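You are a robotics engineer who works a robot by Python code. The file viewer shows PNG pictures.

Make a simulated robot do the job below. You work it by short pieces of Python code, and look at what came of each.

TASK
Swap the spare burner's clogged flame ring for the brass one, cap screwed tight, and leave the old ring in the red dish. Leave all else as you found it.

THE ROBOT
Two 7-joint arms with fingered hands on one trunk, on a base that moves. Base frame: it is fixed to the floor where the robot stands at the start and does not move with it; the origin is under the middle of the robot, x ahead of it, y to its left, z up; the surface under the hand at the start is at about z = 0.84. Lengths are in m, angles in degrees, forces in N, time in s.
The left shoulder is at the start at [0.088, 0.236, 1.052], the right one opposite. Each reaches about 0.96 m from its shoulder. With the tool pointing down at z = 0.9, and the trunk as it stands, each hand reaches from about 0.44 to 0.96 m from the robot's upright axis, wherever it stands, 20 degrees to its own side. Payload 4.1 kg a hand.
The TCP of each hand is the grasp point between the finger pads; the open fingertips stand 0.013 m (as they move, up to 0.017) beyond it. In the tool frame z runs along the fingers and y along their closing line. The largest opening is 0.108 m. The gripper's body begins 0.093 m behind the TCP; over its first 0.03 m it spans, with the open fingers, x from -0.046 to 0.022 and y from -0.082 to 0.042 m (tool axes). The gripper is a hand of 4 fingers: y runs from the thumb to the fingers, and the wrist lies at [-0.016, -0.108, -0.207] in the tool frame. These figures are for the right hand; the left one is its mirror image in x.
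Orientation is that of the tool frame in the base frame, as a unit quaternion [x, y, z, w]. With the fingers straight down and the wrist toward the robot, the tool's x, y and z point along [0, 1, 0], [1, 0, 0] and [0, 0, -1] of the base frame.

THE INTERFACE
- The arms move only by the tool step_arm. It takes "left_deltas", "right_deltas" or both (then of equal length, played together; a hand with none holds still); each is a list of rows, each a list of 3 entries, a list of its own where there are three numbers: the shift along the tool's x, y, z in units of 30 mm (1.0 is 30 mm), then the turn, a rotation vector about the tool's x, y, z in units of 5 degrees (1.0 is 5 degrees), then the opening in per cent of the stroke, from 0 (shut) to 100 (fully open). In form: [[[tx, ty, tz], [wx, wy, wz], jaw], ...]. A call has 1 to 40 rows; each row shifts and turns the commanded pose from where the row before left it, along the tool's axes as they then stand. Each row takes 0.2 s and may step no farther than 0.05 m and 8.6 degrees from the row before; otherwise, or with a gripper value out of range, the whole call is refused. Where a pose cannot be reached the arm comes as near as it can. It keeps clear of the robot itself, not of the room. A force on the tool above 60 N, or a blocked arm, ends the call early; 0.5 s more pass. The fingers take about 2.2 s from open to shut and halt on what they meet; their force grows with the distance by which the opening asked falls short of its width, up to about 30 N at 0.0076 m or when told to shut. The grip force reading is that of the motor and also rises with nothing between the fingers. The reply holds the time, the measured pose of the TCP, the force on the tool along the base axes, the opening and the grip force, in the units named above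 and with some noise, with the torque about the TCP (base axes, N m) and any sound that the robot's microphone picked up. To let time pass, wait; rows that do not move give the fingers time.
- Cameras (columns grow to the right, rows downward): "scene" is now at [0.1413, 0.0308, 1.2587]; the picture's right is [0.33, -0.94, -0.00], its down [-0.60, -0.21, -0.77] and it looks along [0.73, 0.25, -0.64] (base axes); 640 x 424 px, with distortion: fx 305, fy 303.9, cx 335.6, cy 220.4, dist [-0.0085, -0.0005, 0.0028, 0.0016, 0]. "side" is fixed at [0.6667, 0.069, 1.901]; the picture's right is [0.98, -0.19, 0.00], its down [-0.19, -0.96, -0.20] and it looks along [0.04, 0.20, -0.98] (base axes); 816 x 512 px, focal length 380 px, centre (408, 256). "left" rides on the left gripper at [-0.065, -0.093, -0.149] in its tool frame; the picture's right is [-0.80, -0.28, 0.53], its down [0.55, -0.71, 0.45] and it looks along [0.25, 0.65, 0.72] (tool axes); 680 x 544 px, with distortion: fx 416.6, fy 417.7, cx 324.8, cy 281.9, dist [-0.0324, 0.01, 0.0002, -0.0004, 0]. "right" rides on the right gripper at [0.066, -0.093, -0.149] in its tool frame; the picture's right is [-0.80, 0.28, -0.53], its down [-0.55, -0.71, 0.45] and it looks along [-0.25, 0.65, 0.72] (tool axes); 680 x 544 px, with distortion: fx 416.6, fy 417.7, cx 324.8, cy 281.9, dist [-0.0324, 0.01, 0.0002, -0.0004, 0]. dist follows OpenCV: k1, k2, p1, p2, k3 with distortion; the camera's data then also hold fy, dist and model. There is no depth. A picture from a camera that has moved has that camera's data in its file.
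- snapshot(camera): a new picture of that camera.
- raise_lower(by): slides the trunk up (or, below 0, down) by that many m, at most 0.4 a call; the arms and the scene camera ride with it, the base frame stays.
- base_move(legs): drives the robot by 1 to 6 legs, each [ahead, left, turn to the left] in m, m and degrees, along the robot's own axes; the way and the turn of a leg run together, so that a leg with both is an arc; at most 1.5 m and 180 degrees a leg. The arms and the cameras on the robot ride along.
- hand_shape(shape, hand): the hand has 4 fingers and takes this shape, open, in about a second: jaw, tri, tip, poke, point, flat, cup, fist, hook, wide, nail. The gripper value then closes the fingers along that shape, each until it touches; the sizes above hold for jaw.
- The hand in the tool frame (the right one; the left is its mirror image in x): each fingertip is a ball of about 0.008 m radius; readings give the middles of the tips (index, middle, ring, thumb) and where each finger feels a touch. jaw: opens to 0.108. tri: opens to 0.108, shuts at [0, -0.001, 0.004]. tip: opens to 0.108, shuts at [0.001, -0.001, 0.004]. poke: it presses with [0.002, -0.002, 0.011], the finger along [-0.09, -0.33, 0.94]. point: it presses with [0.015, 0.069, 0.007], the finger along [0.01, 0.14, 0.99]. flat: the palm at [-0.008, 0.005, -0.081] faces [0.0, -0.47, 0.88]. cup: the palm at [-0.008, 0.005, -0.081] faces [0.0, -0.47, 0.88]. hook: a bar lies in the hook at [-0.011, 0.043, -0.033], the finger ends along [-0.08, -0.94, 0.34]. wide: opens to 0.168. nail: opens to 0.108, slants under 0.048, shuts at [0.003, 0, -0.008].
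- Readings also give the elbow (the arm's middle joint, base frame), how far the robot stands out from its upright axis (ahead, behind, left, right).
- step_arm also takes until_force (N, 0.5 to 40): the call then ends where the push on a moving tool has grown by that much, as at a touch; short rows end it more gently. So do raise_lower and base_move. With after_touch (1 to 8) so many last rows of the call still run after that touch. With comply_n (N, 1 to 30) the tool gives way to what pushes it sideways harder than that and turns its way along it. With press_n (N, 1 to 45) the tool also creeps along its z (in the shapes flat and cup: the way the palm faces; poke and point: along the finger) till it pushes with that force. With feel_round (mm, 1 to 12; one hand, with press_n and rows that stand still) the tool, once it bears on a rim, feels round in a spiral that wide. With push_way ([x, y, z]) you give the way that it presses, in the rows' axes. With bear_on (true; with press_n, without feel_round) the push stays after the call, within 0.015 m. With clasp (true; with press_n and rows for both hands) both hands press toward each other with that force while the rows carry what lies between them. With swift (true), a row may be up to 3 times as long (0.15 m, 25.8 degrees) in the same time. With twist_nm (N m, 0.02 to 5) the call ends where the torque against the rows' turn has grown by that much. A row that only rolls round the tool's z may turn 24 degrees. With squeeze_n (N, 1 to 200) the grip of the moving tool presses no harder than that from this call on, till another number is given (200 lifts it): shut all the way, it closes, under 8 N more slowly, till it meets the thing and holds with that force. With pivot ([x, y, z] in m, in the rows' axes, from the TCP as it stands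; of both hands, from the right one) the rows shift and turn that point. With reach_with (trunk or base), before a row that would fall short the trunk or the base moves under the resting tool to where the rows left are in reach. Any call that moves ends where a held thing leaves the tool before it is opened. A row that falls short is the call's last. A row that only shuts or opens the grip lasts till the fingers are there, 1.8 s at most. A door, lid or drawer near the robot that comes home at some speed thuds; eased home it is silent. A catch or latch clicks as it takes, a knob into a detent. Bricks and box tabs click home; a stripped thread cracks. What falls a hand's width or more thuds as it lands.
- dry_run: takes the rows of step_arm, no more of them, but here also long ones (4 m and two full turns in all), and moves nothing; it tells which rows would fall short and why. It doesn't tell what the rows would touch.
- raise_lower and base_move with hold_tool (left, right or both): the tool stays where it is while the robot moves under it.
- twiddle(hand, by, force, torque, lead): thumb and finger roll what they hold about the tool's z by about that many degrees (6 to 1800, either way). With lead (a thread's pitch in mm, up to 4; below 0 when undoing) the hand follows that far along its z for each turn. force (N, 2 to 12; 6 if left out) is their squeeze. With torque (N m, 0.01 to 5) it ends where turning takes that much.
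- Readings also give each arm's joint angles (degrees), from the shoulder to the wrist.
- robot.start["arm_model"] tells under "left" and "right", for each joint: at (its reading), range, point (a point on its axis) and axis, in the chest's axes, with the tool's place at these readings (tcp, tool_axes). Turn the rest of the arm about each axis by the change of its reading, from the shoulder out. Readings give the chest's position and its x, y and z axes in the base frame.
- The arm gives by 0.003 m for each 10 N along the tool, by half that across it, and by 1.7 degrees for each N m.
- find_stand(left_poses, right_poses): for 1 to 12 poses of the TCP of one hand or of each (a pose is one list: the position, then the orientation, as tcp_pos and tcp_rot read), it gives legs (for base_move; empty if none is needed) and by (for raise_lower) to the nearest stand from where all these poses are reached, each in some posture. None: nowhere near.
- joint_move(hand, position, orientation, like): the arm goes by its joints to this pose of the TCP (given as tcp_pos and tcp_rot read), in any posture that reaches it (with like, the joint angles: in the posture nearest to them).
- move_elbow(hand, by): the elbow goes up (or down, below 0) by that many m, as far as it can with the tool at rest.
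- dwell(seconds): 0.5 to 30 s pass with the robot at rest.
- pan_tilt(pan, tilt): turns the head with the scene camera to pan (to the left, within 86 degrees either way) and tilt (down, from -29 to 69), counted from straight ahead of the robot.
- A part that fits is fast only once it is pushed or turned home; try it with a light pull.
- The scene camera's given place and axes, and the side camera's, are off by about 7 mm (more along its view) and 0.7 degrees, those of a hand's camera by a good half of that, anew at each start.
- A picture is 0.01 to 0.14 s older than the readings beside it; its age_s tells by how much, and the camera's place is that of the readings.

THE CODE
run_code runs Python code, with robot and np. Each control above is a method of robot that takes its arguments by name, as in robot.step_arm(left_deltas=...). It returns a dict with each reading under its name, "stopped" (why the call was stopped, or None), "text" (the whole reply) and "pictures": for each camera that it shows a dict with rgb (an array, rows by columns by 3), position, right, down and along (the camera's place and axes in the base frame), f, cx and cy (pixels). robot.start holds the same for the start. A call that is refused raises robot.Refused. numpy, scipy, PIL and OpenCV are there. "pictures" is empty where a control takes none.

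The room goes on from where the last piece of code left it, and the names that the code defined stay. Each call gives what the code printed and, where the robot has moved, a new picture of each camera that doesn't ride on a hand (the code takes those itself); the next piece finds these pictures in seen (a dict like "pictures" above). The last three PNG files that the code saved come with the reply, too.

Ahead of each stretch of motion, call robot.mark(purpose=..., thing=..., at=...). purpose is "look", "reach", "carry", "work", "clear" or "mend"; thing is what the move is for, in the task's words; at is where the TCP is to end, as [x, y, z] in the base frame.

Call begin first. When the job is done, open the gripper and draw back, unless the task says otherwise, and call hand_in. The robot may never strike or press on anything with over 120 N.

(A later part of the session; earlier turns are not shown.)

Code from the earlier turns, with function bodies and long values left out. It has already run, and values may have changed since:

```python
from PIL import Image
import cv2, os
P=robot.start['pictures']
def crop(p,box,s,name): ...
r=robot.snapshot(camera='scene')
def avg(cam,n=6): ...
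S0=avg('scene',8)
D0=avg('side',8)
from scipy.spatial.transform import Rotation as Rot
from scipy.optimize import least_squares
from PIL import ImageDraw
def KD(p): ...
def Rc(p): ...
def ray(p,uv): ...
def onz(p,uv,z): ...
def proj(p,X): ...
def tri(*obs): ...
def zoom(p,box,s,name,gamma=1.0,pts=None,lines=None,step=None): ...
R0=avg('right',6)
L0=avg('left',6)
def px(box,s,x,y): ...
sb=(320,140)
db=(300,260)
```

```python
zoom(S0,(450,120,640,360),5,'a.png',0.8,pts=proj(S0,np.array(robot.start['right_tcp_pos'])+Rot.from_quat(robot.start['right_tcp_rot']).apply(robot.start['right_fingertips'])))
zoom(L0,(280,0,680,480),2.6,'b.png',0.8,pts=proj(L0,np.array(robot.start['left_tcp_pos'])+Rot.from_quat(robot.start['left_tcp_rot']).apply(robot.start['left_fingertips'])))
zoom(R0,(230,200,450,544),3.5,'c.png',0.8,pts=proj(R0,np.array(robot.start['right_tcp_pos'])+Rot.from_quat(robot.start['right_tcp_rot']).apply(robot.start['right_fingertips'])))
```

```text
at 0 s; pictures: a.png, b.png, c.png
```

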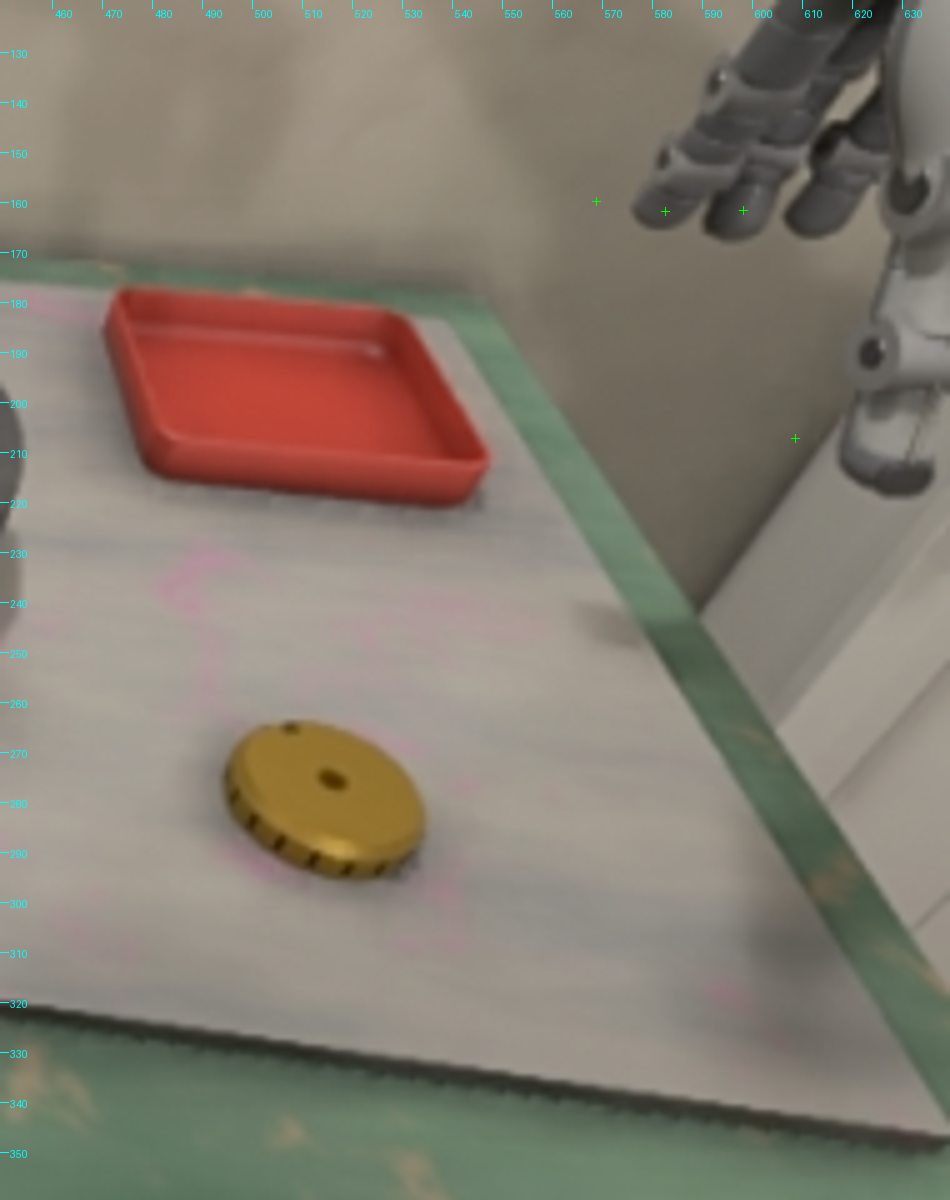

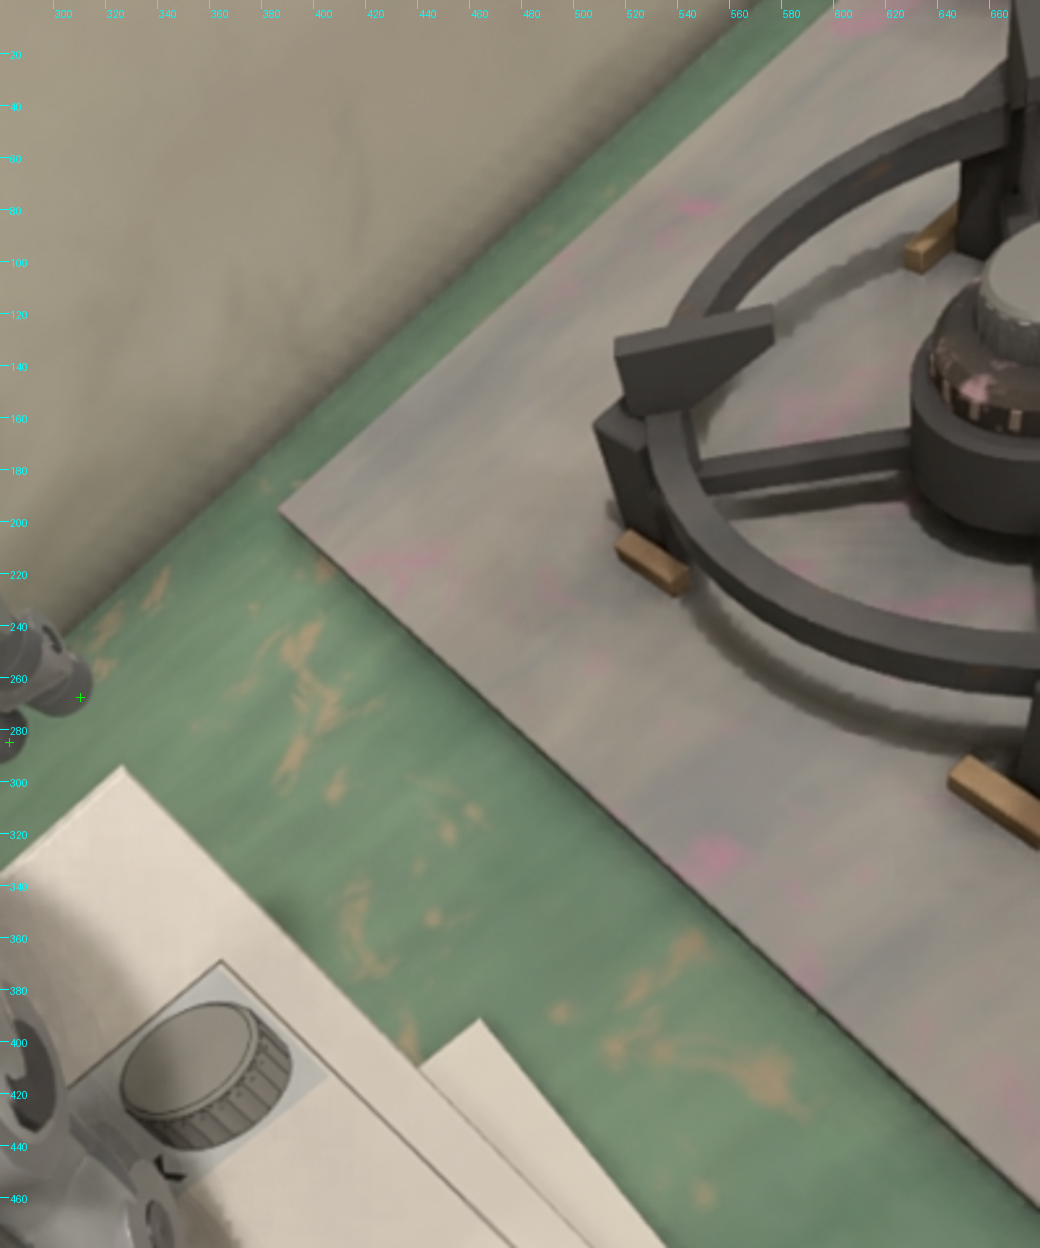

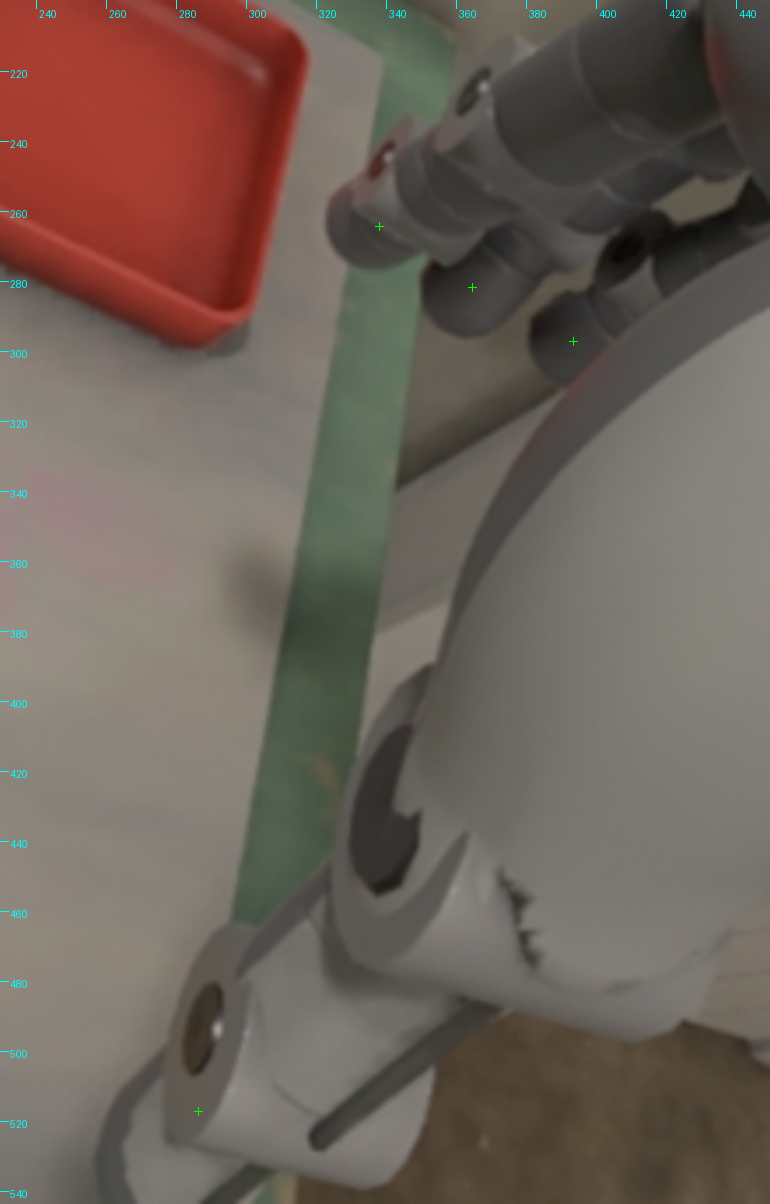

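```python
SA=lambda x,y:px((275,150),7,x,y); SB=lambda x,y:px((450,120),5,x,y); DD=lambda x,y:px((290,235),5,x,y)
RR=lambda x,y:px((0,0),3,x,y); LL=lambda x,y:px((280,0),2.6,x,y); R2=lambda x,y:px((230,200),3.5,x,y)
pts={
'bFL':dict(S=SA(396,118),D=DD(762,57),L=LL(278,510)),
'bNL':dict(S=SA(68,1023),D=DD(55,321)),
'bFR':dict(S=SB(447,321),D=DD(1131,952),R=RR(1020,648)),
'pk1':dict(S=SA(279,547),D=DD(350,232),L=LL(716,857)),
'pk2':dict(D=DD(846,433),R=RR(268,294),L=LL(697,207)),
'brass':dict(S=SB(332,780),D=DD(433,927),R=(114.1,442.7)),
'cap':dict(S=SA(862,283),D=DD(482,475)),
'pin':dict(S=SA(953,353),D=DD(502,525)),
'or1':dict(D=DD(1106,783),R=RR(860,533)),
'or2':dict(S=SA(107,693),D=DD(238,208),L=LL(765,1075)),
'card':dict(D=DD(316,81),L=LL(480,1019)),
'prFLo':dict(S=SA(603,100),L=LL(615,349)),
'prFLi':dict(S=SA(697,160),L=LL(773,313)),
'prFRo':dict(S=SA(1143,143),R=RR(213,302)),
'dishNL':dict(S=SB(168,437),D=DD(737,760),R=RR(540,697)),
'dishFL':dict(S=SB(122,290),D=DD(935,677),R=RR(655,468)),
'dishFR':dict(S=SB(403,314),D=DD(1031,912),R=RR(950,640)),
'dishNR':dict(S=SB(484,463),D=DD(833,995),R=RR(897,872)),
}
st=robot.start
ftR=np.array(st['right_tcp_pos'])+Rot.from_quat(st['right_tcp_rot']).apply(st['right_fingertips'])
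ftL=np.array(st['left_tcp_pos'])+Rot.from_quat(st['left_tcp_rot']).apply(st['left_fingertips'])
known=[('S',ftR[0],SB(659,202)),('S',ftR[1],SB(735,213)),('S',ftR[2],SB(812,210)),('R',ftR[0],R2(372,222)),('R',ftR[1],R2(468,290)),('D',ftR[0],DD(627,1064)),('L',ftL[0],LL(58,680))]
cams=dict(S=S0,D=D0,R=R0,L=L0); cn=list(cams)
def adj(p,x):
    q=dict(p); R=Rc(p)@Rot.from_rotvec(x[3:6]).as_matrix(); q['position']=p['position']+Rc(p)@x[:3]
    q['right'],q['down'],q['along']=R.T; return q
names=list(pts)
X0=np.array([tri(*[(cams[c],uv) for c,uv in pts[n].items()])[0] for n in names])
def res(x):
    C={c:adj(cams[c],x[6*i:6*i+6]) for i,c in enumerate(cn)}; X=x[24:].reshape(-1,3); r=[]
    for n,Xi in zip(names,X):
        for c,uv in pts[n].items(): r+=list((proj(C[c],Xi)[0]-uv)/(1.2 if n[:2] in('di','pk','or') else 0.5))
    for c,Xi,uv in known: r+=list((proj(C[c],Xi)[0]-uv)/2.0)
    for i,c in enumerate(cn):
        k=1 if c in 'SD' else .6
        r+=list(x[6*i:6*i+3]/(np.array([.005,.005,.008])*k))+list(x[6*i+3:6*i+6]/(np.radians(.6)*k))
    zb=[X[names.index(n),2] for n in('bFL','bNL','bFR','pk1','pk2')]; r+=list((zb-np.mean(zb))/.0005)
    return np.array(r)
sol=least_squares(res,np.r_[np.zeros(24),X0.ravel()],loss='soft_l1')
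print(sol.cost)
for i,c in enumerate(cn): print(c,sol.x[6*i:6*i+3],np.degrees(sol.x[6*i+3:6*i+6]))
CA={c:sol.x[6*i:6*i+6] for i,c in enumerate(cn)}
C={c:adj(cams[c],CA[c]) for c in cn}
W=dict(zip(names,sol.x[24:].reshape(-1,3)))
for n in names: print(n,W[n],{c:np.round(proj(C[c],W[n])[0]-uv,1) for c,uv in pts[n].items()})
for c,Xi,uv in known: print(c,proj(C[c],Xi)[0]-uv)
```

```text
7.3298283185718995
S [-0.0052 -0.0015  0.0099] [ 0.1588 -0.5265 -0.0532]
D [ 0.0002  0.0006 -0.0006] [-0.035   0.3674  0.089 ]
R [ 0.0007 -0.0003  0.006 ] [-0.187   0.1487 -0.2218]
L [ 0.004   0.0026 -0.0062] [-0.2333  0.1152 -0.0755]
bFL [0.8148 0.2895 0.8514] {'S': array([0.3, 0. ]), 'D': array([-0.2, -0.2]), 'L': array([-0., -0.])}
bNL [0.4011 0.2181 0.8514] {'S': array([-0.1, -0.1]), 'D': array([-0. ,  0.2])}
bFR [ 0.9015 -0.2134  0.8514] {'S': array([-0.1, -0.2]), 'D': array([0. , 0.1]), 'R': array([-0. ,  0.1])}
pk1 [0.5699 0.2359 0.8515] {'S': array([0.1, 0.2]), 'D': array([ 0.3, -0.2]), 'L': array([0. , 0.1])}
pk2 [0.8153 0.0738 0.8515] {'D': array([-0. ,  0.1]), 'R': array([0.2, 0.1]), 'L': array([-0.1,  0.3])}
brass [ 0.5514 -0.1266  0.8676] {'S': array([ 0.1, -0. ]), 'D': array([ 0. , -0.3]), 'R': array([0., 0.])}
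cap [0.6209 0.0887 0.9431] {'S': array([-0., -0.]), 'D': array([0., 0.])}
pin [0.6253 0.063  0.9237] {'S': array([-0., -0.]), 'D': array([0., 0.])}
or1 [ 0.9119 -0.1313  0.8407] {'D': array([-0.1, -0.2]), 'R': array([0.1, 0. ])}
or2 [0.5104 0.2623 0.8412] {'S': array([ 0.3, -0.4]), 'D': array([0.7, 0.1]), 'L': array([0. , 0.3])}
card [0.5641 0.326  0.8449] {'D': array([ 0. , -0.1]), 'L': array([ 0., -0.])}
prFLo [0.6837 0.1769 0.9475] {'S': array([-0.2,  0.2]), 'L': array([-0. , -0.1])}
prFLi [0.6595 0.1426 0.9479] {'S': array([-0.,  0.]), 'L': array([-0., -0.])}
prFRo [0.7102 0.0267 0.9479] {'S': array([-0. , -0.1]), 'R': array([0., 0.])}
dishNL [ 0.7203 -0.0763  0.8768] {'S': array([-0.3, -0.8]), 'D': array([ 0.1, -0.2]), 'R': array([0. , 0.4])}
dishFL [ 0.8291 -0.058   0.8778] {'S': array([-0.2,  0.3]), 'D': array([0. , 0.5]), 'R': array([-0. , -0.2])}
dishFR [ 0.8501 -0.1788  0.8768] {'S': array([-0.2,  0.6]), 'D': array([-0.2,  0.4]), 'R': array([ 0.1, -0.3])}
dishNR [ 0.7436 -0.1977  0.8744] {'S': array([0.4, 0.4]), 'D': array([-0. ,  0.3]), 'R': array([-0.2, -0.4])}
S [0.6071 0.3618]
S [-0.1373  0.2157]
S [0.8262 0.6386]
R [-0.0661 -0.0819]
R [-0.0574 -1.3038]
D [-0.3314  0.3159]
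L [0.8479 0.6978]
at 0 s; pictures: none, as the robot has not moved
```

```python
def circ(c,r,z=None,n=73):
    a=np.linspace(0,2*np.pi,n); return np.c_[c[0]+r*np.cos(a),c[1]+r*np.sin(a),np.full(n,c[2] if z is None else z)]
B=W['brass']; Cc=W['cap']
RZ=lambda x,y:px((50,385),8,x,y)
for q in [(155,520),(500,150),(575,150),(845,430),(450,812),(760,670),(270,270),(498,215),(572,213),(458,472),(576,458),(520,409),(508,524)]:
    X=onz(C['R'],RZ(*q),B[2]); d=X-B; print(q,X,round(np.hypot(*d[:2]),4),round(np.degrees(np.arctan2(d[1],d[0])),1))
d=W['pin']-Cc; print('pin',np.hypot(*d[:2]),np.degrees(np.arctan2(d[1],d[0])))
zoom(C['S'],(485,255,545,305),16,'a.png',0.8,lines=[proj(C['S'],circ(B,r,z)) for r,z in[(.028,B[2]),(.031,.8514),(.031,.864)]])
L=[(.0185,.943),(.0185,.927),(.028,.926),(.031,.922),(.031,.911),(.036,.911),(.036,.88)]
zoom(C['S'],(365,175,430,235),16,'b.png',0.7,lines=[proj(C['S'],circ(Cc,r,z)) for r,z in L])
zoom(C['L'],(610,70,680,215),8,'c.png',0.7,lines=[proj(C['L'],circ(Cc,r,z)) for r,z in L])
```

```text
(155, 520) [ 0.5364 -0.105   0.8676] 0.0263 124.8
(500, 150) [ 0.5727 -0.1111  0.8676] 0.0264 36.1
(575, 150) [ 0.5756 -0.1164  0.8676] 0.0263 23.0
(845, 430) [ 0.5655 -0.1489  0.8676] 0.0264 -57.7
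(450, 812) [ 0.5271 -0.1367  0.8676] 0.0263 -157.6
(760, 670) [ 0.5458 -0.1527  0.8676] 0.0267 -102.1
(270, 270) [ 0.5562 -0.1012  0.8676] 0.0259 79.4
(498, 215) [ 0.568  -0.114   0.8676] 0.0209 37.3
(572, 213) [ 0.5709 -0.1191  0.8676] 0.0209 21.1
(458, 472) [ 0.549  -0.1228  0.8676] 0.0045 122.0
(576, 458) [ 0.5539 -0.1304  0.8676] 0.0046 -56.2
(520, 409) [ 0.5554 -0.1243  0.8676] 0.0046 30.2
(508, 524) [ 0.5472 -0.1286  0.8676] 0.0046 -155.3
pin 0.026073292262023758 -80.30970621039076
at 0 s; pictures: a.png, b.png, c.png
```

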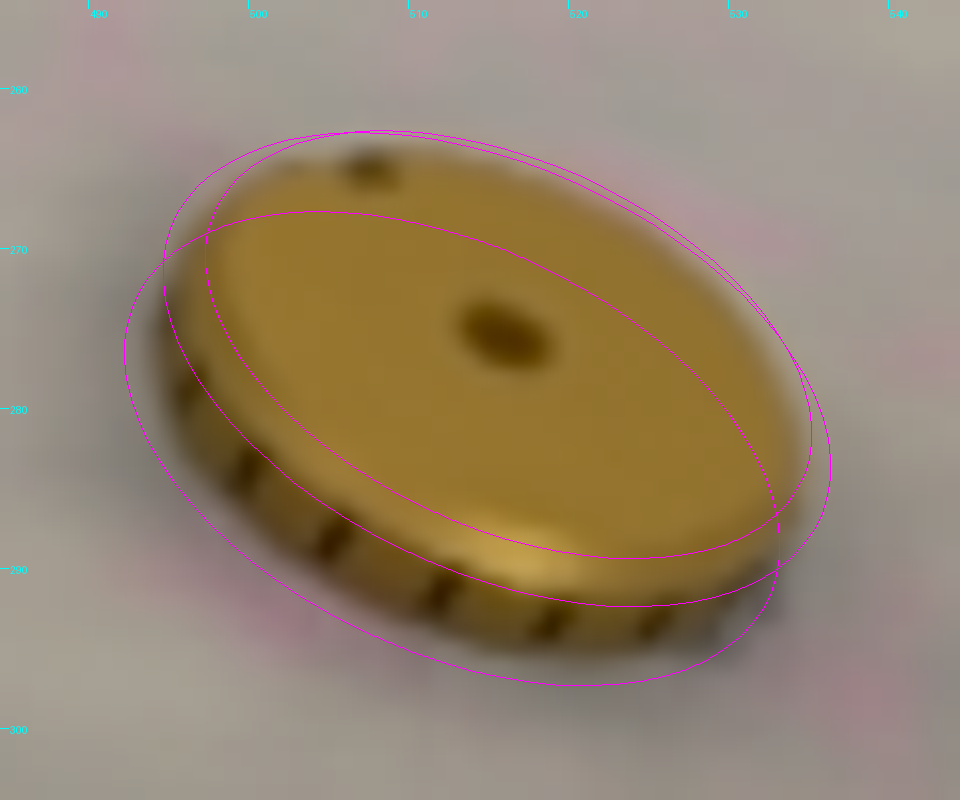

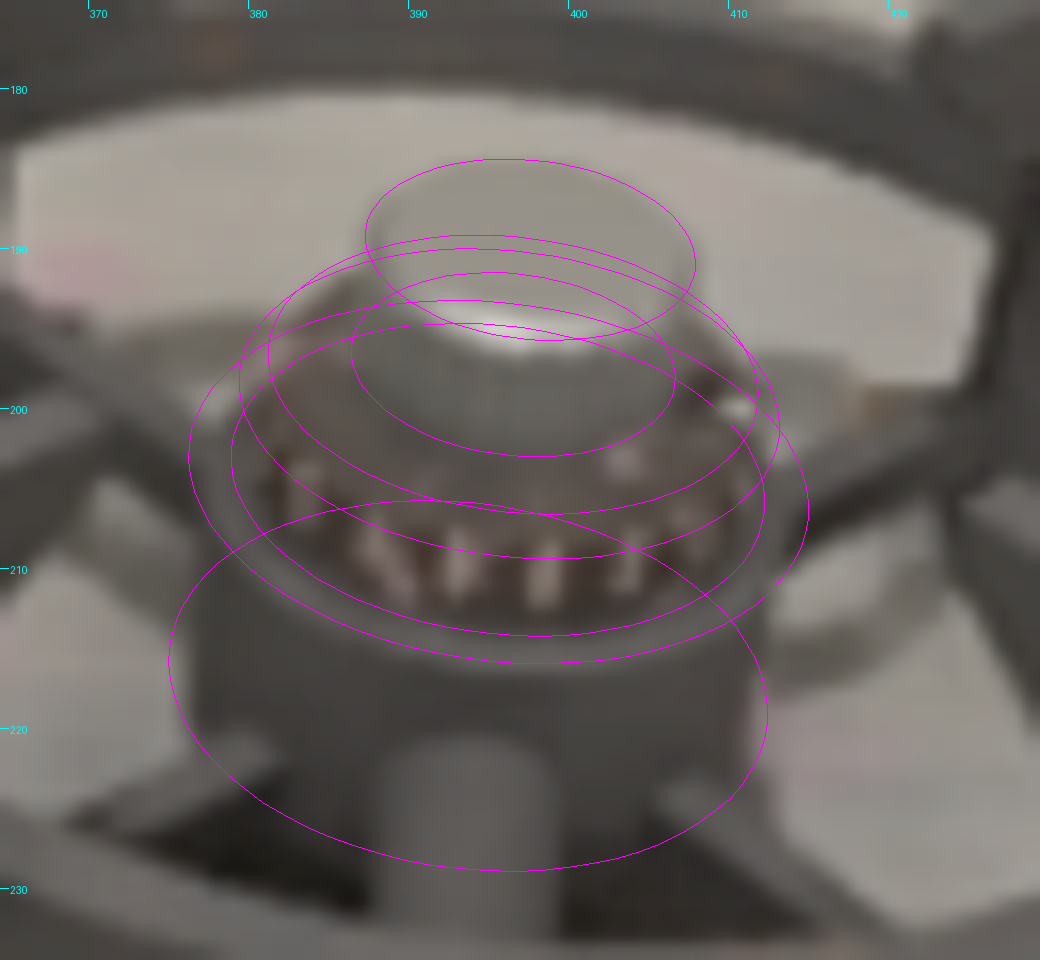

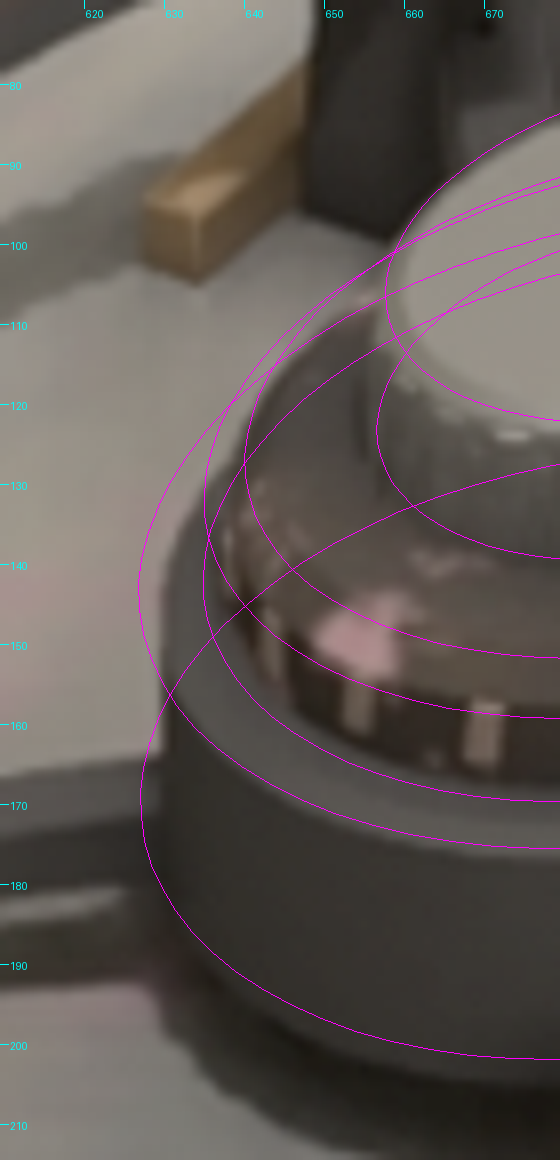

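```python
print('card top R',tri((C['S'],(240.5,104)),(C['L'],LL(122,766))))
print('card bot R',tri((C['S'],(236.5,297.5)),(C['D'],(288,273.5))))
zt=tri((C['S'],(240.5,104)),(C['L'],LL(122,766)))[0][2]
print('card top L',onz(C['D'],(263,73),zt))
def Rdown(psi):
    a=np.radians(psi); y=np.array([np.cos(a),np.sin(a),0]); z=np.array([0,0,-1.]); return Rot.from_matrix(np.c_[np.cross(y,z),y,z])
def rows_to(p0,R0_,p1,R1,jaw,n=1):
    dp=np.array(p1)-p0; dr=(R0_.inv()*R1).as_rotvec(); out=[]; R=R0_
    for i in range(n):
        out.append([list(R.inv().apply(dp/n)/.03),list(np.degrees(dr/n)/5),jaw]); R=R*Rot.from_rotvec(dr/n)
    return out
def pose(st,h): return np.array(st[h+'_tcp_pos']),Rot.from_quat(st[h+'_tcp_rot'])
for h,p,psis in [('left',[.621,.089,.939],[10,-35,-80]),('right',[.621,.089,.922],[10,100,-80]),('right',[.551,-.127,.863],[29,119]),('right',[.786,-.128,.87],[10,40])]:
    for psi in psis:
        p0,Rr=pose(st,h)
        r=robot.dry_run(**{h+'_deltas':rows_to(p0,Rr,p,Rdown(psi),100,20)})
        print(h,p,psi,r['text'])
```

```text
card top R (array([0.5229, 0.3188, 1.1052]), [0.0002, 0.0002])
card bot R (array([0.376 , 0.2945, 0.8445]), [0.0021, 0.0021])
card top L [0.4527 0.7286 1.1052]
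left [0.621, 0.089, 0.939] 10 every row is in reach
left fingertips at the last pose, as now bent (base frame): [[0.682, 0.09, 0.936], [0.68, 0.108, 0.936], [0.677, 0.126, 0.94], [0.559, 0.084, 0.938]]
left [0.621, 0.089, 0.939] -35 every row is in reach
left fingertips at the last pose, as now bent (base frame): [[0.665, 0.046, 0.935], [0.677, 0.061, 0.935], [0.687, 0.075, 0.939], [0.575, 0.129, 0.937]]
left [0.621, 0.089, 0.939] -80 every row is in reach
left fingertips at the last pose, as now bent (base frame): [[0.622, 0.026, 0.935], [0.641, 0.029, 0.935], [0.659, 0.032, 0.939], [0.617, 0.149, 0.938]]
right [0.621, 0.089, 0.922] 10 every row is in reach
right fingertips at the last pose, as now bent (base frame): [[0.678, 0.108, 0.919], [0.682, 0.089, 0.919], [0.686, 0.071, 0.923], [0.561, 0.071, 0.921]]
right [0.621, 0.089, 0.922] 100 right hand would fall short: row 11, 12, 13, 14, 15, 16, 17, 18, 19, 20 (row 11: joint 7 at its end (1 is at the shoulder); short by 0.004 m and 2.0 degrees; another posture of the arm reaches the last pose; with reach_with the robot looks for a place from which the rows are in reach)
right fingertips at the last pose, as now bent (base frame): [[0.6, 0.147, 0.92], [0.619, 0.151, 0.92], [0.637, 0.154, 0.924], [0.637, 0.029, 0.922]]
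right [0.621, 0.089, 0.922] -80 every row is in reach
right fingertips at the last pose, as now bent (base frame): [[0.639, 0.03, 0.919], [0.621, 0.026, 0.919], [0.603, 0.022, 0.923], [0.602, 0.147, 0.922]]
right [0.551, -0.127, 0.863] 29 every row is in reach
right fingertips at the last pose, as now bent (base frame): [[0.599, -0.09, 0.86], [0.609, -0.106, 0.86], [0.618, -0.122, 0.864], [0.5, -0.164, 0.862]]
right [0.551, -0.127, 0.863] 119 right hand would fall short: row 9, 10, 11, 12, 13, 14, 15, 16, 17, 18, 19, 20 (row 9: joint 7 at its end (1 is at the shoulder); short by 0.01 m and 6.0 degrees; another posture of the arm reaches the last pose; with reach_with the robot looks for a place from which the rows are in reach)
right fingertips at the last pose, as now bent (base frame): [[0.513, -0.079, 0.86], [0.529, -0.069, 0.86], [0.544, -0.06, 0.864], [0.586, -0.178, 0.862]]
right [0.786, -0.128, 0.87] 10 every row is in reach
right fingertips at the last pose, as now bent (base frame): [[0.844, -0.109, 0.867], [0.848, -0.127, 0.867], [0.851, -0.145, 0.871], [0.726, -0.146, 0.869]]
right [0.786, -0.128, 0.87] 40 right hand would fall short: row 16, 17, 18, 19, 20 (row 16: joint 7 at its end (1 is at the shoulder); short by 0.003 m and 1.0 degrees; another posture of the arm reaches the last pose; with reach_with the robot looks for a place from which the rows are in reach)
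right fingertips at the last pose, as now bent (base frame): [[0.826, -0.082, 0.867], [0.839, -0.096, 0.867], [0.851, -0.11, 0.871], [0.743, -0.173, 0.869]]
at 0 s; pictures: scene, side
```

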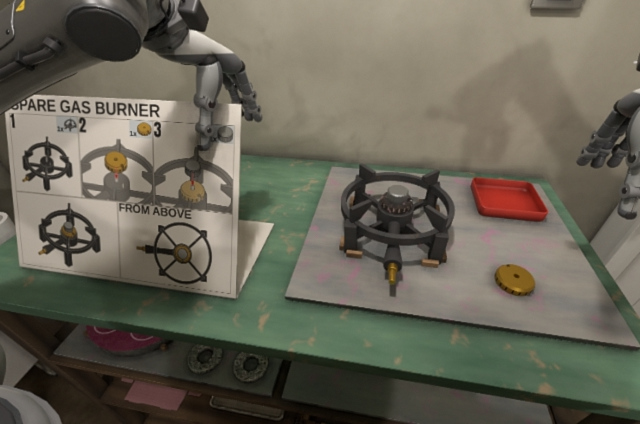

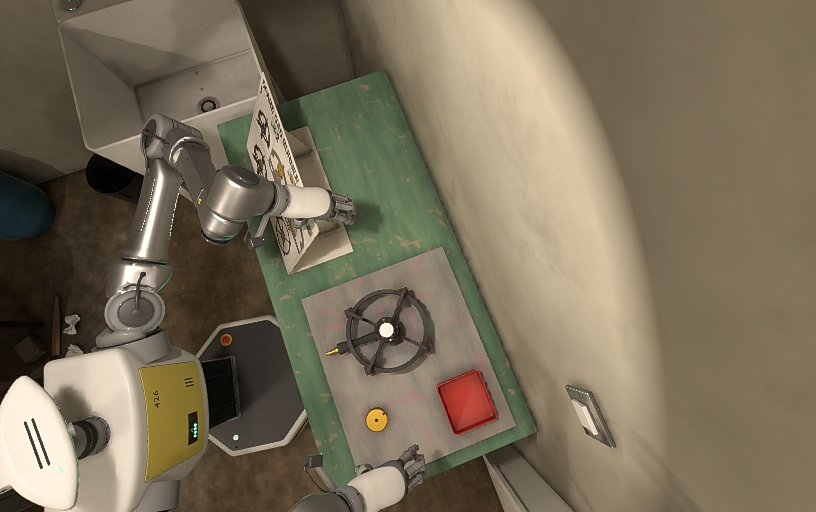

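```python
AM=robot.start['arm_model']
def fk(h,q,chest,axes=np.eye(3)):
    m=AM[h]; R=np.eye(3); t=np.zeros(3); P_=[]
    for i in range(7):
        p=np.array(m['point'][i]); a=np.array(m['axis'][i]); a=a/np.linalg.norm(a)
        P_.append(R@p+t)
        Ri=Rot.from_rotvec(a*np.radians(q[i]-m['at'][i])).as_matrix()
        t=t+R@(p-Ri@p); R=R@Ri
    A=np.array(axes).T
    return chest+A@(R@np.array(m['tcp'])+t),A@R@np.array(m['tool_axes']).T,np.array([chest+A@p for p in P_])
def ik(h,p,R,q0,chest,w=0.002):
    rg=np.array(AM[h]['range']); mid=rg.mean(1); hw=(rg[:,1]-rg[:,0])/2
    def f(q):
        t,Rm,_=fk(h,q,chest); return np.r_[(t-p)*100,Rot.from_matrix(Rm.T@R.as_matrix()).as_rotvec()*30,(q-q0)*w,((q-mid)/hw)**6*.1]
    s=least_squares(f,np.clip(q0,rg[:,0]+.1,rg[:,1]-.1),bounds=(rg[:,0],rg[:,1])); return s.x,np.linalg.norm(s.fun[:6])
ch=np.array(st['chest position'])
for up in (0,.1,.2):
    print('up',up)
    for h,p,psis in [('left',[.621,.089,.939],[10,-20]),('right',[.621,.089,.922],[10,-10,-60,-80]),('right',[.551,-.127,.863],[29,50,100]),('right',[.786,-.128,.87],[10])]:
        q=np.array(st[h+'_joint angles'])
        for psi in psis:
            q,e=ik(h,np.array(p),Rdown(psi),q,ch+[0,0,up]); _,_,J=fk(h,q,ch+[0,0,up])
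            print(h,p,psi,np.round(q),round(e,2),'elbow',J[3].round(2),'wrist',J[5].round(2))
```

```text
up 0
left [0.621, 0.089, 0.939] 10 [  78.   46.  -60.  122.   56. -104.   93.] 0.0 elbow [0.43 0.41 1.05] wrist [0.51 0.09 1.15]
left [0.621, 0.089, 0.939] -20 [ 74.  53. -56. 123.  61. -83.  63.] 0.0 elbow [0.41 0.45 1.05] wrist [0.52 0.14 1.15]
right [0.621, 0.089, 0.922] 10 [  87.   27.  -57.   89. -124.   90. -116.] 0.0 elbow [ 0.47 -0.27  1.08] wrist [0.52 0.05 1.13]
right [0.621, 0.089, 0.922] -10 [  94.   24.  -65.   84. -122.   97.  -96.] 0.0 elbow [ 0.47 -0.24  1.11] wrist [0.51 0.09 1.13]
right [0.621, 0.089, 0.922] -60 [ 108.   13.  -84.   60. -100.  109.  -57.] 0.0 elbow [ 0.45 -0.14  1.17] wrist [0.55 0.17 1.13]
right [0.621, 0.089, 0.922] -80 [113.   7. -99.  47. -81. 109. -47.] 0.0 elbow [ 0.43 -0.1   1.18] wrist [0.59 0.19 1.13]
right [0.551, -0.127, 0.863] 29 [  63.   60.  -47.  117. -113.   74. -142.] 0.0 elbow [ 0.36 -0.5   1.02] wrist [ 0.46 -0.19  1.07]
right [0.551, -0.127, 0.863] 50 [  62.   62.  -49.  110.  -98.   64. -171.] 0.0 elbow [ 0.35 -0.52  1.02] wrist [ 0.49 -0.22  1.07]
right [0.551, -0.127, 0.863] 100 [ 130.   41. -146.   99. -160.  -43. -108.] 0.0 elbow [ 0.37 -0.3   1.32] wrist [ 0.59 -0.23  1.07]
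right [0.786, -0.128, 0.87] 10 [  75.   42.  -52.   68. -119.   70. -151.] 0.0 elbow [ 0.44 -0.39  1.03] wrist [ 0.68 -0.16  1.08]
up 0.1
left [0.621, 0.089, 0.939] 10 [  65.   42.  -62.  122.   42. -101.   92.] 0.0 elbow [0.42 0.41 1.07] wrist [0.51 0.09 1.15]
left [0.621, 0.089, 0.939] -20 [ 63.  50. -60. 123.  48. -79.  64.] 0.0 elbow [0.4  0.45 1.08] wrist [0.52 0.14 1.15]
right [0.621, 0.089, 0.922] 10 [  79.   25.  -61.   90. -132.   85. -114.] 0.0 elbow [ 0.47 -0.28  1.11] wrist [0.52 0.05 1.13]
right [0.621, 0.089, 0.922] -10 [  85.   21.  -67.   86. -131.   94.  -93.] 0.0 elbow [ 0.47 -0.24  1.14] wrist [0.51 0.09 1.13]
right [0.621, 0.089, 0.922] -60 [  96.    9.  -81.   61. -112.  108.  -54.] 0.0 elbow [ 0.46 -0.14  1.19] wrist [0.55 0.17 1.13]
right [0.621, 0.089, 0.922] -80 [101.   4. -92.  47. -94. 108. -42.] 0.0 elbow [ 0.45 -0.1   1.2 ] wrist [0.59 0.19 1.13]
right [0.551, -0.127, 0.863] 29 [  56.   59.  -55.  116. -124.   65. -140.] 0.0 elbow [ 0.35 -0.51  1.07] wrist [ 0.46 -0.19  1.07]
right [0.551, -0.127, 0.863] 50 [  60.   62.  -63.  109. -105.   50. -170.] 0.0 elbow [ 0.35 -0.52  1.1 ] wrist [ 0.49 -0.22  1.07]
right [0.551, -0.127, 0.863] 100 [ 119.   37. -144.   96. -156.  -37. -117.] 0.0 elbow [ 0.42 -0.29  1.36] wrist [ 0.59 -0.23  1.07]
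right [0.786, -0.128, 0.87] 10 [  69.   40.  -56.   66. -123.   61. -149.] 0.0 elbow [ 0.44 -0.39  1.08] wrist [ 0.68 -0.16  1.08]
up 0.2
left [0.621, 0.089, 0.939] 10 [ 53.  37. -64. 116.  27. -97.  89.] 0.0 elbow [0.39 0.4  1.09] wrist [0.51 0.09 1.15]
left [0.621, 0.089, 0.939] -20 [ 53.  46. -65. 118.  35. -73.  63.] 0.0 elbow [0.38 0.45 1.11] wrist [0.52 0.14 1.15]
right [0.621, 0.089, 0.922] 10 [  71.   22.  -66.   88. -140.   78. -112.] 0.0 elbow [ 0.46 -0.27  1.16] wrist [0.52 0.05 1.13]
right [0.621, 0.089, 0.922] -10 [  77.   18.  -71.   83. -139.   89.  -91.] 0.0 elbow [ 0.47 -0.24  1.18] wrist [0.51 0.09 1.13]
right [0.621, 0.089, 0.922] -60 [  85.    5.  -78.   58. -124.  105.  -54.] 0.0 elbow [ 0.46 -0.13  1.21] wrist [0.55 0.17 1.13]
right [0.621, 0.089, 0.922] -80 [  89.   -0.  -85.   42. -110.  106.  -42.] 0.0 elbow [ 0.45 -0.09  1.22] wrist [0.59 0.19 1.13]
right [0.551, -0.127, 0.863] 29 [  50.   55.  -62.  111. -134.   56. -138.] 0.0 elbow [ 0.34 -0.5   1.13] wrist [ 0.46 -0.19  1.07]
right [0.551, -0.127, 0.863] 50 [  62.   59.  -79.  103. -112.   35. -166.] 0.0 elbow [ 0.36 -0.5   1.19] wrist [ 0.49 -0.22  1.07]
right [0.551, -0.127, 0.863] 100 [ 106.   33. -143.   89. -154.  -32. -124.] 0.0 elbow [ 0.46 -0.29  1.37] wrist [ 0.59 -0.23  1.07]
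right [0.786, -0.128, 0.87] 10 [  63.   35.  -60.   60. -126.   52. -149.] 0.0 elbow [ 0.43 -0.37  1.14] wrist [ 0.68 -0.16  1.08]
at 0 s; pictures: none, as the robot has not moved
```

```python
from scipy.interpolate import CubicSpline
from scipy.spatial.transform import Slerp
last=dict(st)
def show(r,full=False):
    global last
    if 'right_tcp_pos' in r: last=r
    if full: print(r['text']); return
    p,R=pose(r,'right'); M=R.as_matrix()
    print('t',r['t'],'stop',r['stopped'],'p',p,'psi %.1f'%np.degrees(np.arctan2(M[1,1],M[0,1])),'z',M[:,2].round(3),'F',r['right_ft_force'],'T',r['right_ft_torque'],'w',r['right_grip_width'],'g',r['right_grip_force'])
    keys=[k for k in r if k not in st]
    if keys: print('   ',{k:r[k] for k in keys})
def bez(Pts,t):
    Q=np.array(Pts,float)
    while len(Q)>1: Q=Q[:-1]*(1-t)+Q[1:]*t
    return Q[0]
def path_rows(ctrl,R1,jaw0,jaw1,vmax=.032,wmax=7.,rspan=(0,1),jspan=(0,.7),nmin=2,start=None):
    p0,Ra=start or pose(last,'right')
    T=np.linspace(0,1,300); Q=np.array([bez([p0]+list(ctrl),t) for t in T]); s=np.r_[0,np.cumsum(np.linalg.norm(np.diff(Q,axis=0),axis=1))]
    L=max(s[-1],1e-9); dr=(Ra.inv()*R1).as_rotvec(); ang=np.degrees(np.linalg.norm(dr))
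    def ease(u,a=.25):
        v=1/(1-a)
        return v*u*u/(2*a) if u<a else 1-v*(1-u)**2/(2*a) if u>1-a else v*(u-a/2)
    n=max(nmin,int(np.ceil(L/vmax/.75)),int(np.ceil(ang/wmax/.75/(rspan[1]-rspan[0]))))
    rows=[];p=p0;R=Ra;tr=[]
    for i in range(1,n+1):
        u=i/n; e=ease(u); pn=np.array([np.interp(e*L,s,Q[:,k]) for k in range(3)])
        er=ease(float(np.clip((u-rspan[0])/(rspan[1]-rspan[0]),0,1))); Rn=Ra*Rot.from_rotvec(dr*er)
        j=jaw0+(jaw1-jaw0)*float(np.clip((u-jspan[0])/(jspan[1]-jspan[0]),0,1))
        rows.append([[float(x) for x in R.inv().apply(pn-p)/.03],[float(x) for x in np.degrees((R.inv()*Rn).as_rotvec())/5],float(j)])
        p,R=pn,Rn; tr.append(pn)
    path_rows.tr=np.array(tr)
    return rows
def go(ctrl,R1,j0,j1,kw={},**k):
    rows=path_rows(ctrl,R1,j0,j1,**k); r=robot.step_arm(right_deltas=rows,**kw); show(r); return r
robot.mark(purpose='reach',thing='cap',at=[0.621,0.089,0.939])
r=robot.hand_shape(shape='tip',hand='right'); show(r,True)
```

```text
t: 0.9
left_tcp_pos: [0.5323, 0.3507, 1.0609]
left_tcp_rot: [0.707, 0.708, -0.001, 0.0]
left_ft_force: [-0.3, -0.5, 0.6]
left_ft_torque: [0.01, 0.01, 0.0]
left_grip_width: 0.1072
left_grip_force: 0.0
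left_shape: jaw
left_fingertips: [[-0.0089, 0.0605, 0.0033], [0.0098, 0.0621, 0.0035], [0.0279, 0.0621, 0.0005], [0.0071, -0.0614, 0.0031]]
left_joint angles: [55.3, 86.4, -17.7, 131.2, 84.5, -93.2, 57.6]
left_elbow: [0.2221, 0.591, 1.1046]
right_tcp_pos: [0.5788, -0.1727, 1.0435]
right_tcp_rot: [0.708, 0.707, -0.001, 0.0]
right_ft_force: [0.0, -1.1, 1.3]
right_ft_torque: [0.01, 0.01, 0.01]
right_grip_width: 0.1002
right_grip_force: 0.1
right_shape: tip
right_fingertips: [[0.0007, 0.0607, 0.0033], [-0.0093, -0.0042, -0.0464], [-0.0282, -0.0082, -0.0569], [-0.0071, -0.061, 0.0015]]
right_joint angles: [81.7, 61.6, -39.5, 107.4, -107.5, 101.0, -123.4]
right_elbow: [0.3812, -0.4795, 1.118]
trunk travel left (down, up): [-0.55, 0.39]
robot x, y, heading: [0.0017, -0.001, 0.4]
stands out: [0.649, 0.289, 0.667, 0.561]
chest position: [0.0034, 0.0003, 1.0434]
chest axes: [[1.0, 0.0, -0.0036], [0.0, 1.0, -0.0006], [0.0036, 0.0006, 1.0]]
head pan, tilt: [19.1, 39.5]
at 1 s; pictures: scene, side
```

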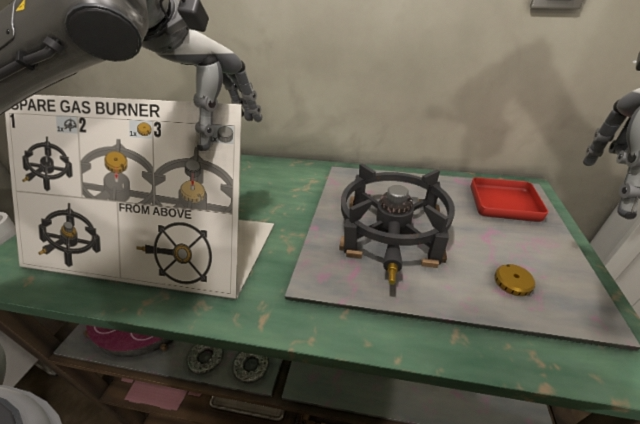

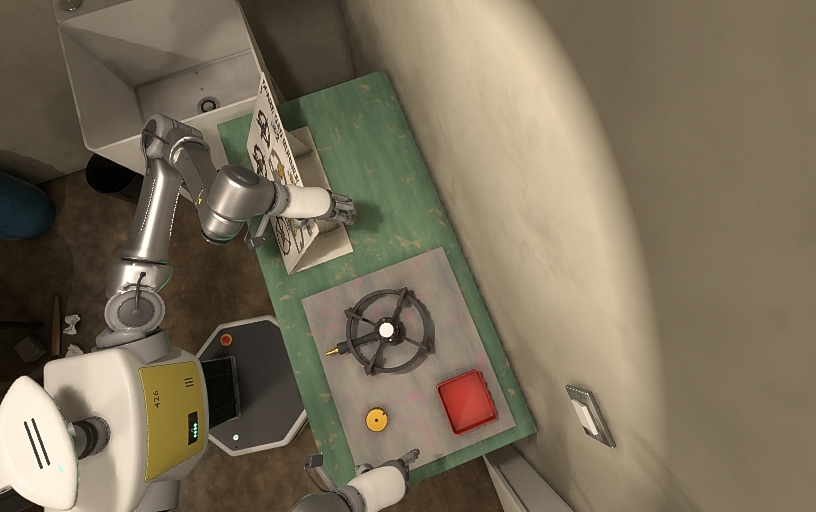

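```python
r=go([[.605,0.0,1.04],[.621,.089,1.02],[.621,.089,.972]],Rdown(10),100,55)
print(r['text'])
def ravg(n=4): return adj(avg('right',n),CA['R'])
def tips(r=None):
    r=r or last; p,R=pose(r,'right'); return p+R.apply(r['right_fingertips'])
R1raw=avg('right',5); R1=adj(R1raw,CA['R']); st1=last
L=[(.0185,.943),(.0185,.925),(.029,.909),(.034,.909)]
zoom(R1,(0,0,680,544),1.6,'a.png',0.8,pts=proj(R1,tips()),lines=[proj(R1,circ(Cc,r_,z)) for r_,z in L])
```

```text
t 7.0 stop None p [0.6182 0.0889 0.9734] psi 10.1 z [ 0.001  0.004 -1.   ] F [0.0, 0.3, 0.0] T [0.01, 0.0, -0.02] w 0.0611 g 0.0
    {"right joints allow a turn about the tool's z of": [110.0, -40.0]}
t: 7.0
left_tcp_pos: [0.5318, 0.3508, 1.0606]
left_tcp_rot: [0.707, 0.708, -0.001, 0.0]
left_ft_force: [0.8, 0.2, -0.3]
left_ft_torque: [-0.01, 0.02, -0.04]
left_grip_width: 0.1072
left_grip_force: 0.2
left_shape: jaw
left_fingertips: [[-0.0089, 0.0605, 0.0033], [0.0098, 0.0621, 0.0035], [0.0279, 0.0621, 0.0005], [0.0071, -0.0614, 0.0031]]
left_joint angles: [55.2, 86.4, -17.8, 131.5, 84.4, -93.2, 57.9]
left_elbow: [0.2228, 0.5924, 1.1043]
right_tcp_pos: [0.6182, 0.0889, 0.9734]
right_tcp_rot: [0.642, 0.767, 0.002, -0.001]
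right_ft_force: [0.0, 0.3, 0.0]
right_ft_torque: [0.01, 0.0, -0.02]
right_grip_width: 0.0611
right_grip_force: 0.0
right_shape: tip
right_fingertips: [[0.0002, 0.0368, 0.0042], [-0.0097, -0.0039, -0.0511], [-0.0268, -0.0075, -0.0599], [-0.0038, -0.0377, 0.0035]]
right_joint angles: [91.3, 28.3, -54.1, 88.2, -120.4, 93.3, -117.7]
right_elbow: [0.47, -0.2717, 1.1048]
right joints allow a turn about the tool's z of: [110.0, -40.0]
trunk travel left (down, up): [-0.55, 0.39]
robot x, y, heading: [0.0017, -0.001, 0.4]
stands out: [0.676, 0.289, 0.668, 0.341]
chest position: [0.0046, 0.0017, 1.0455]
chest axes: [[1.0, 0.0, -0.004], [0.0, 1.0, -0.0017], [0.004, 0.0017, 1.0]]
head pan, tilt: [19.1, 39.5]
at 7 s; pictures: scene, side, a.png
```

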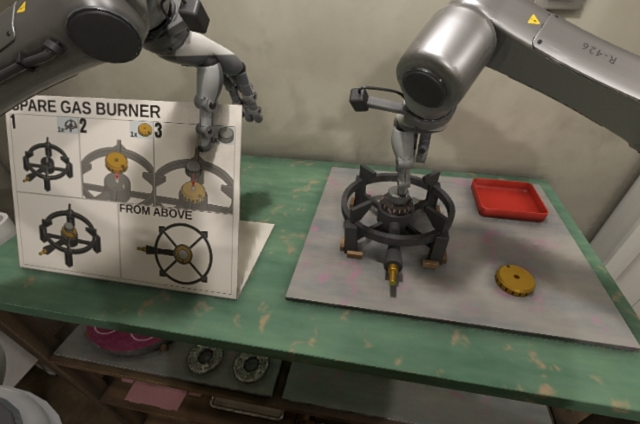

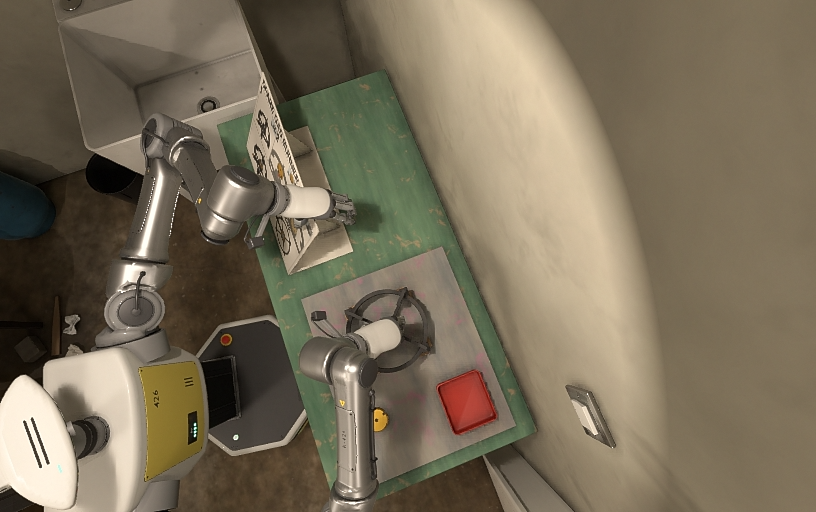

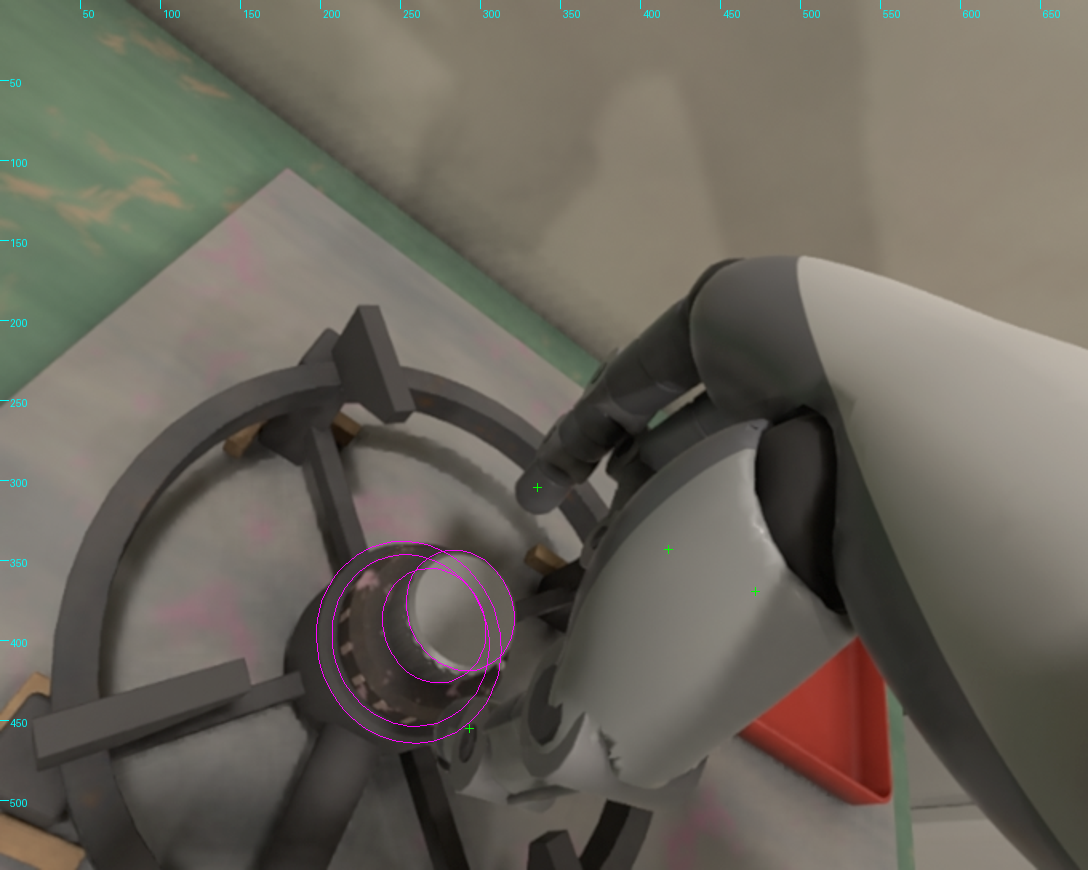

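```python
zoom(R1,(190,320,340,480),7,'a.png',0.6)
zoom(R1,(0,90,280,500),3,'b.png',0.8,pts=proj(R1,[W[k] for k in ('bFL','prFLo','prFLi')]))
print(R1raw['position'], pose(last,'right')[0]+pose(last,'right')[1].apply([.066,-.093,-.149]))
```

```text
[0.5138 0.1356 1.1225] [0.5149 0.1368 1.1225]
at 7 s; pictures: a.png, b.png
```

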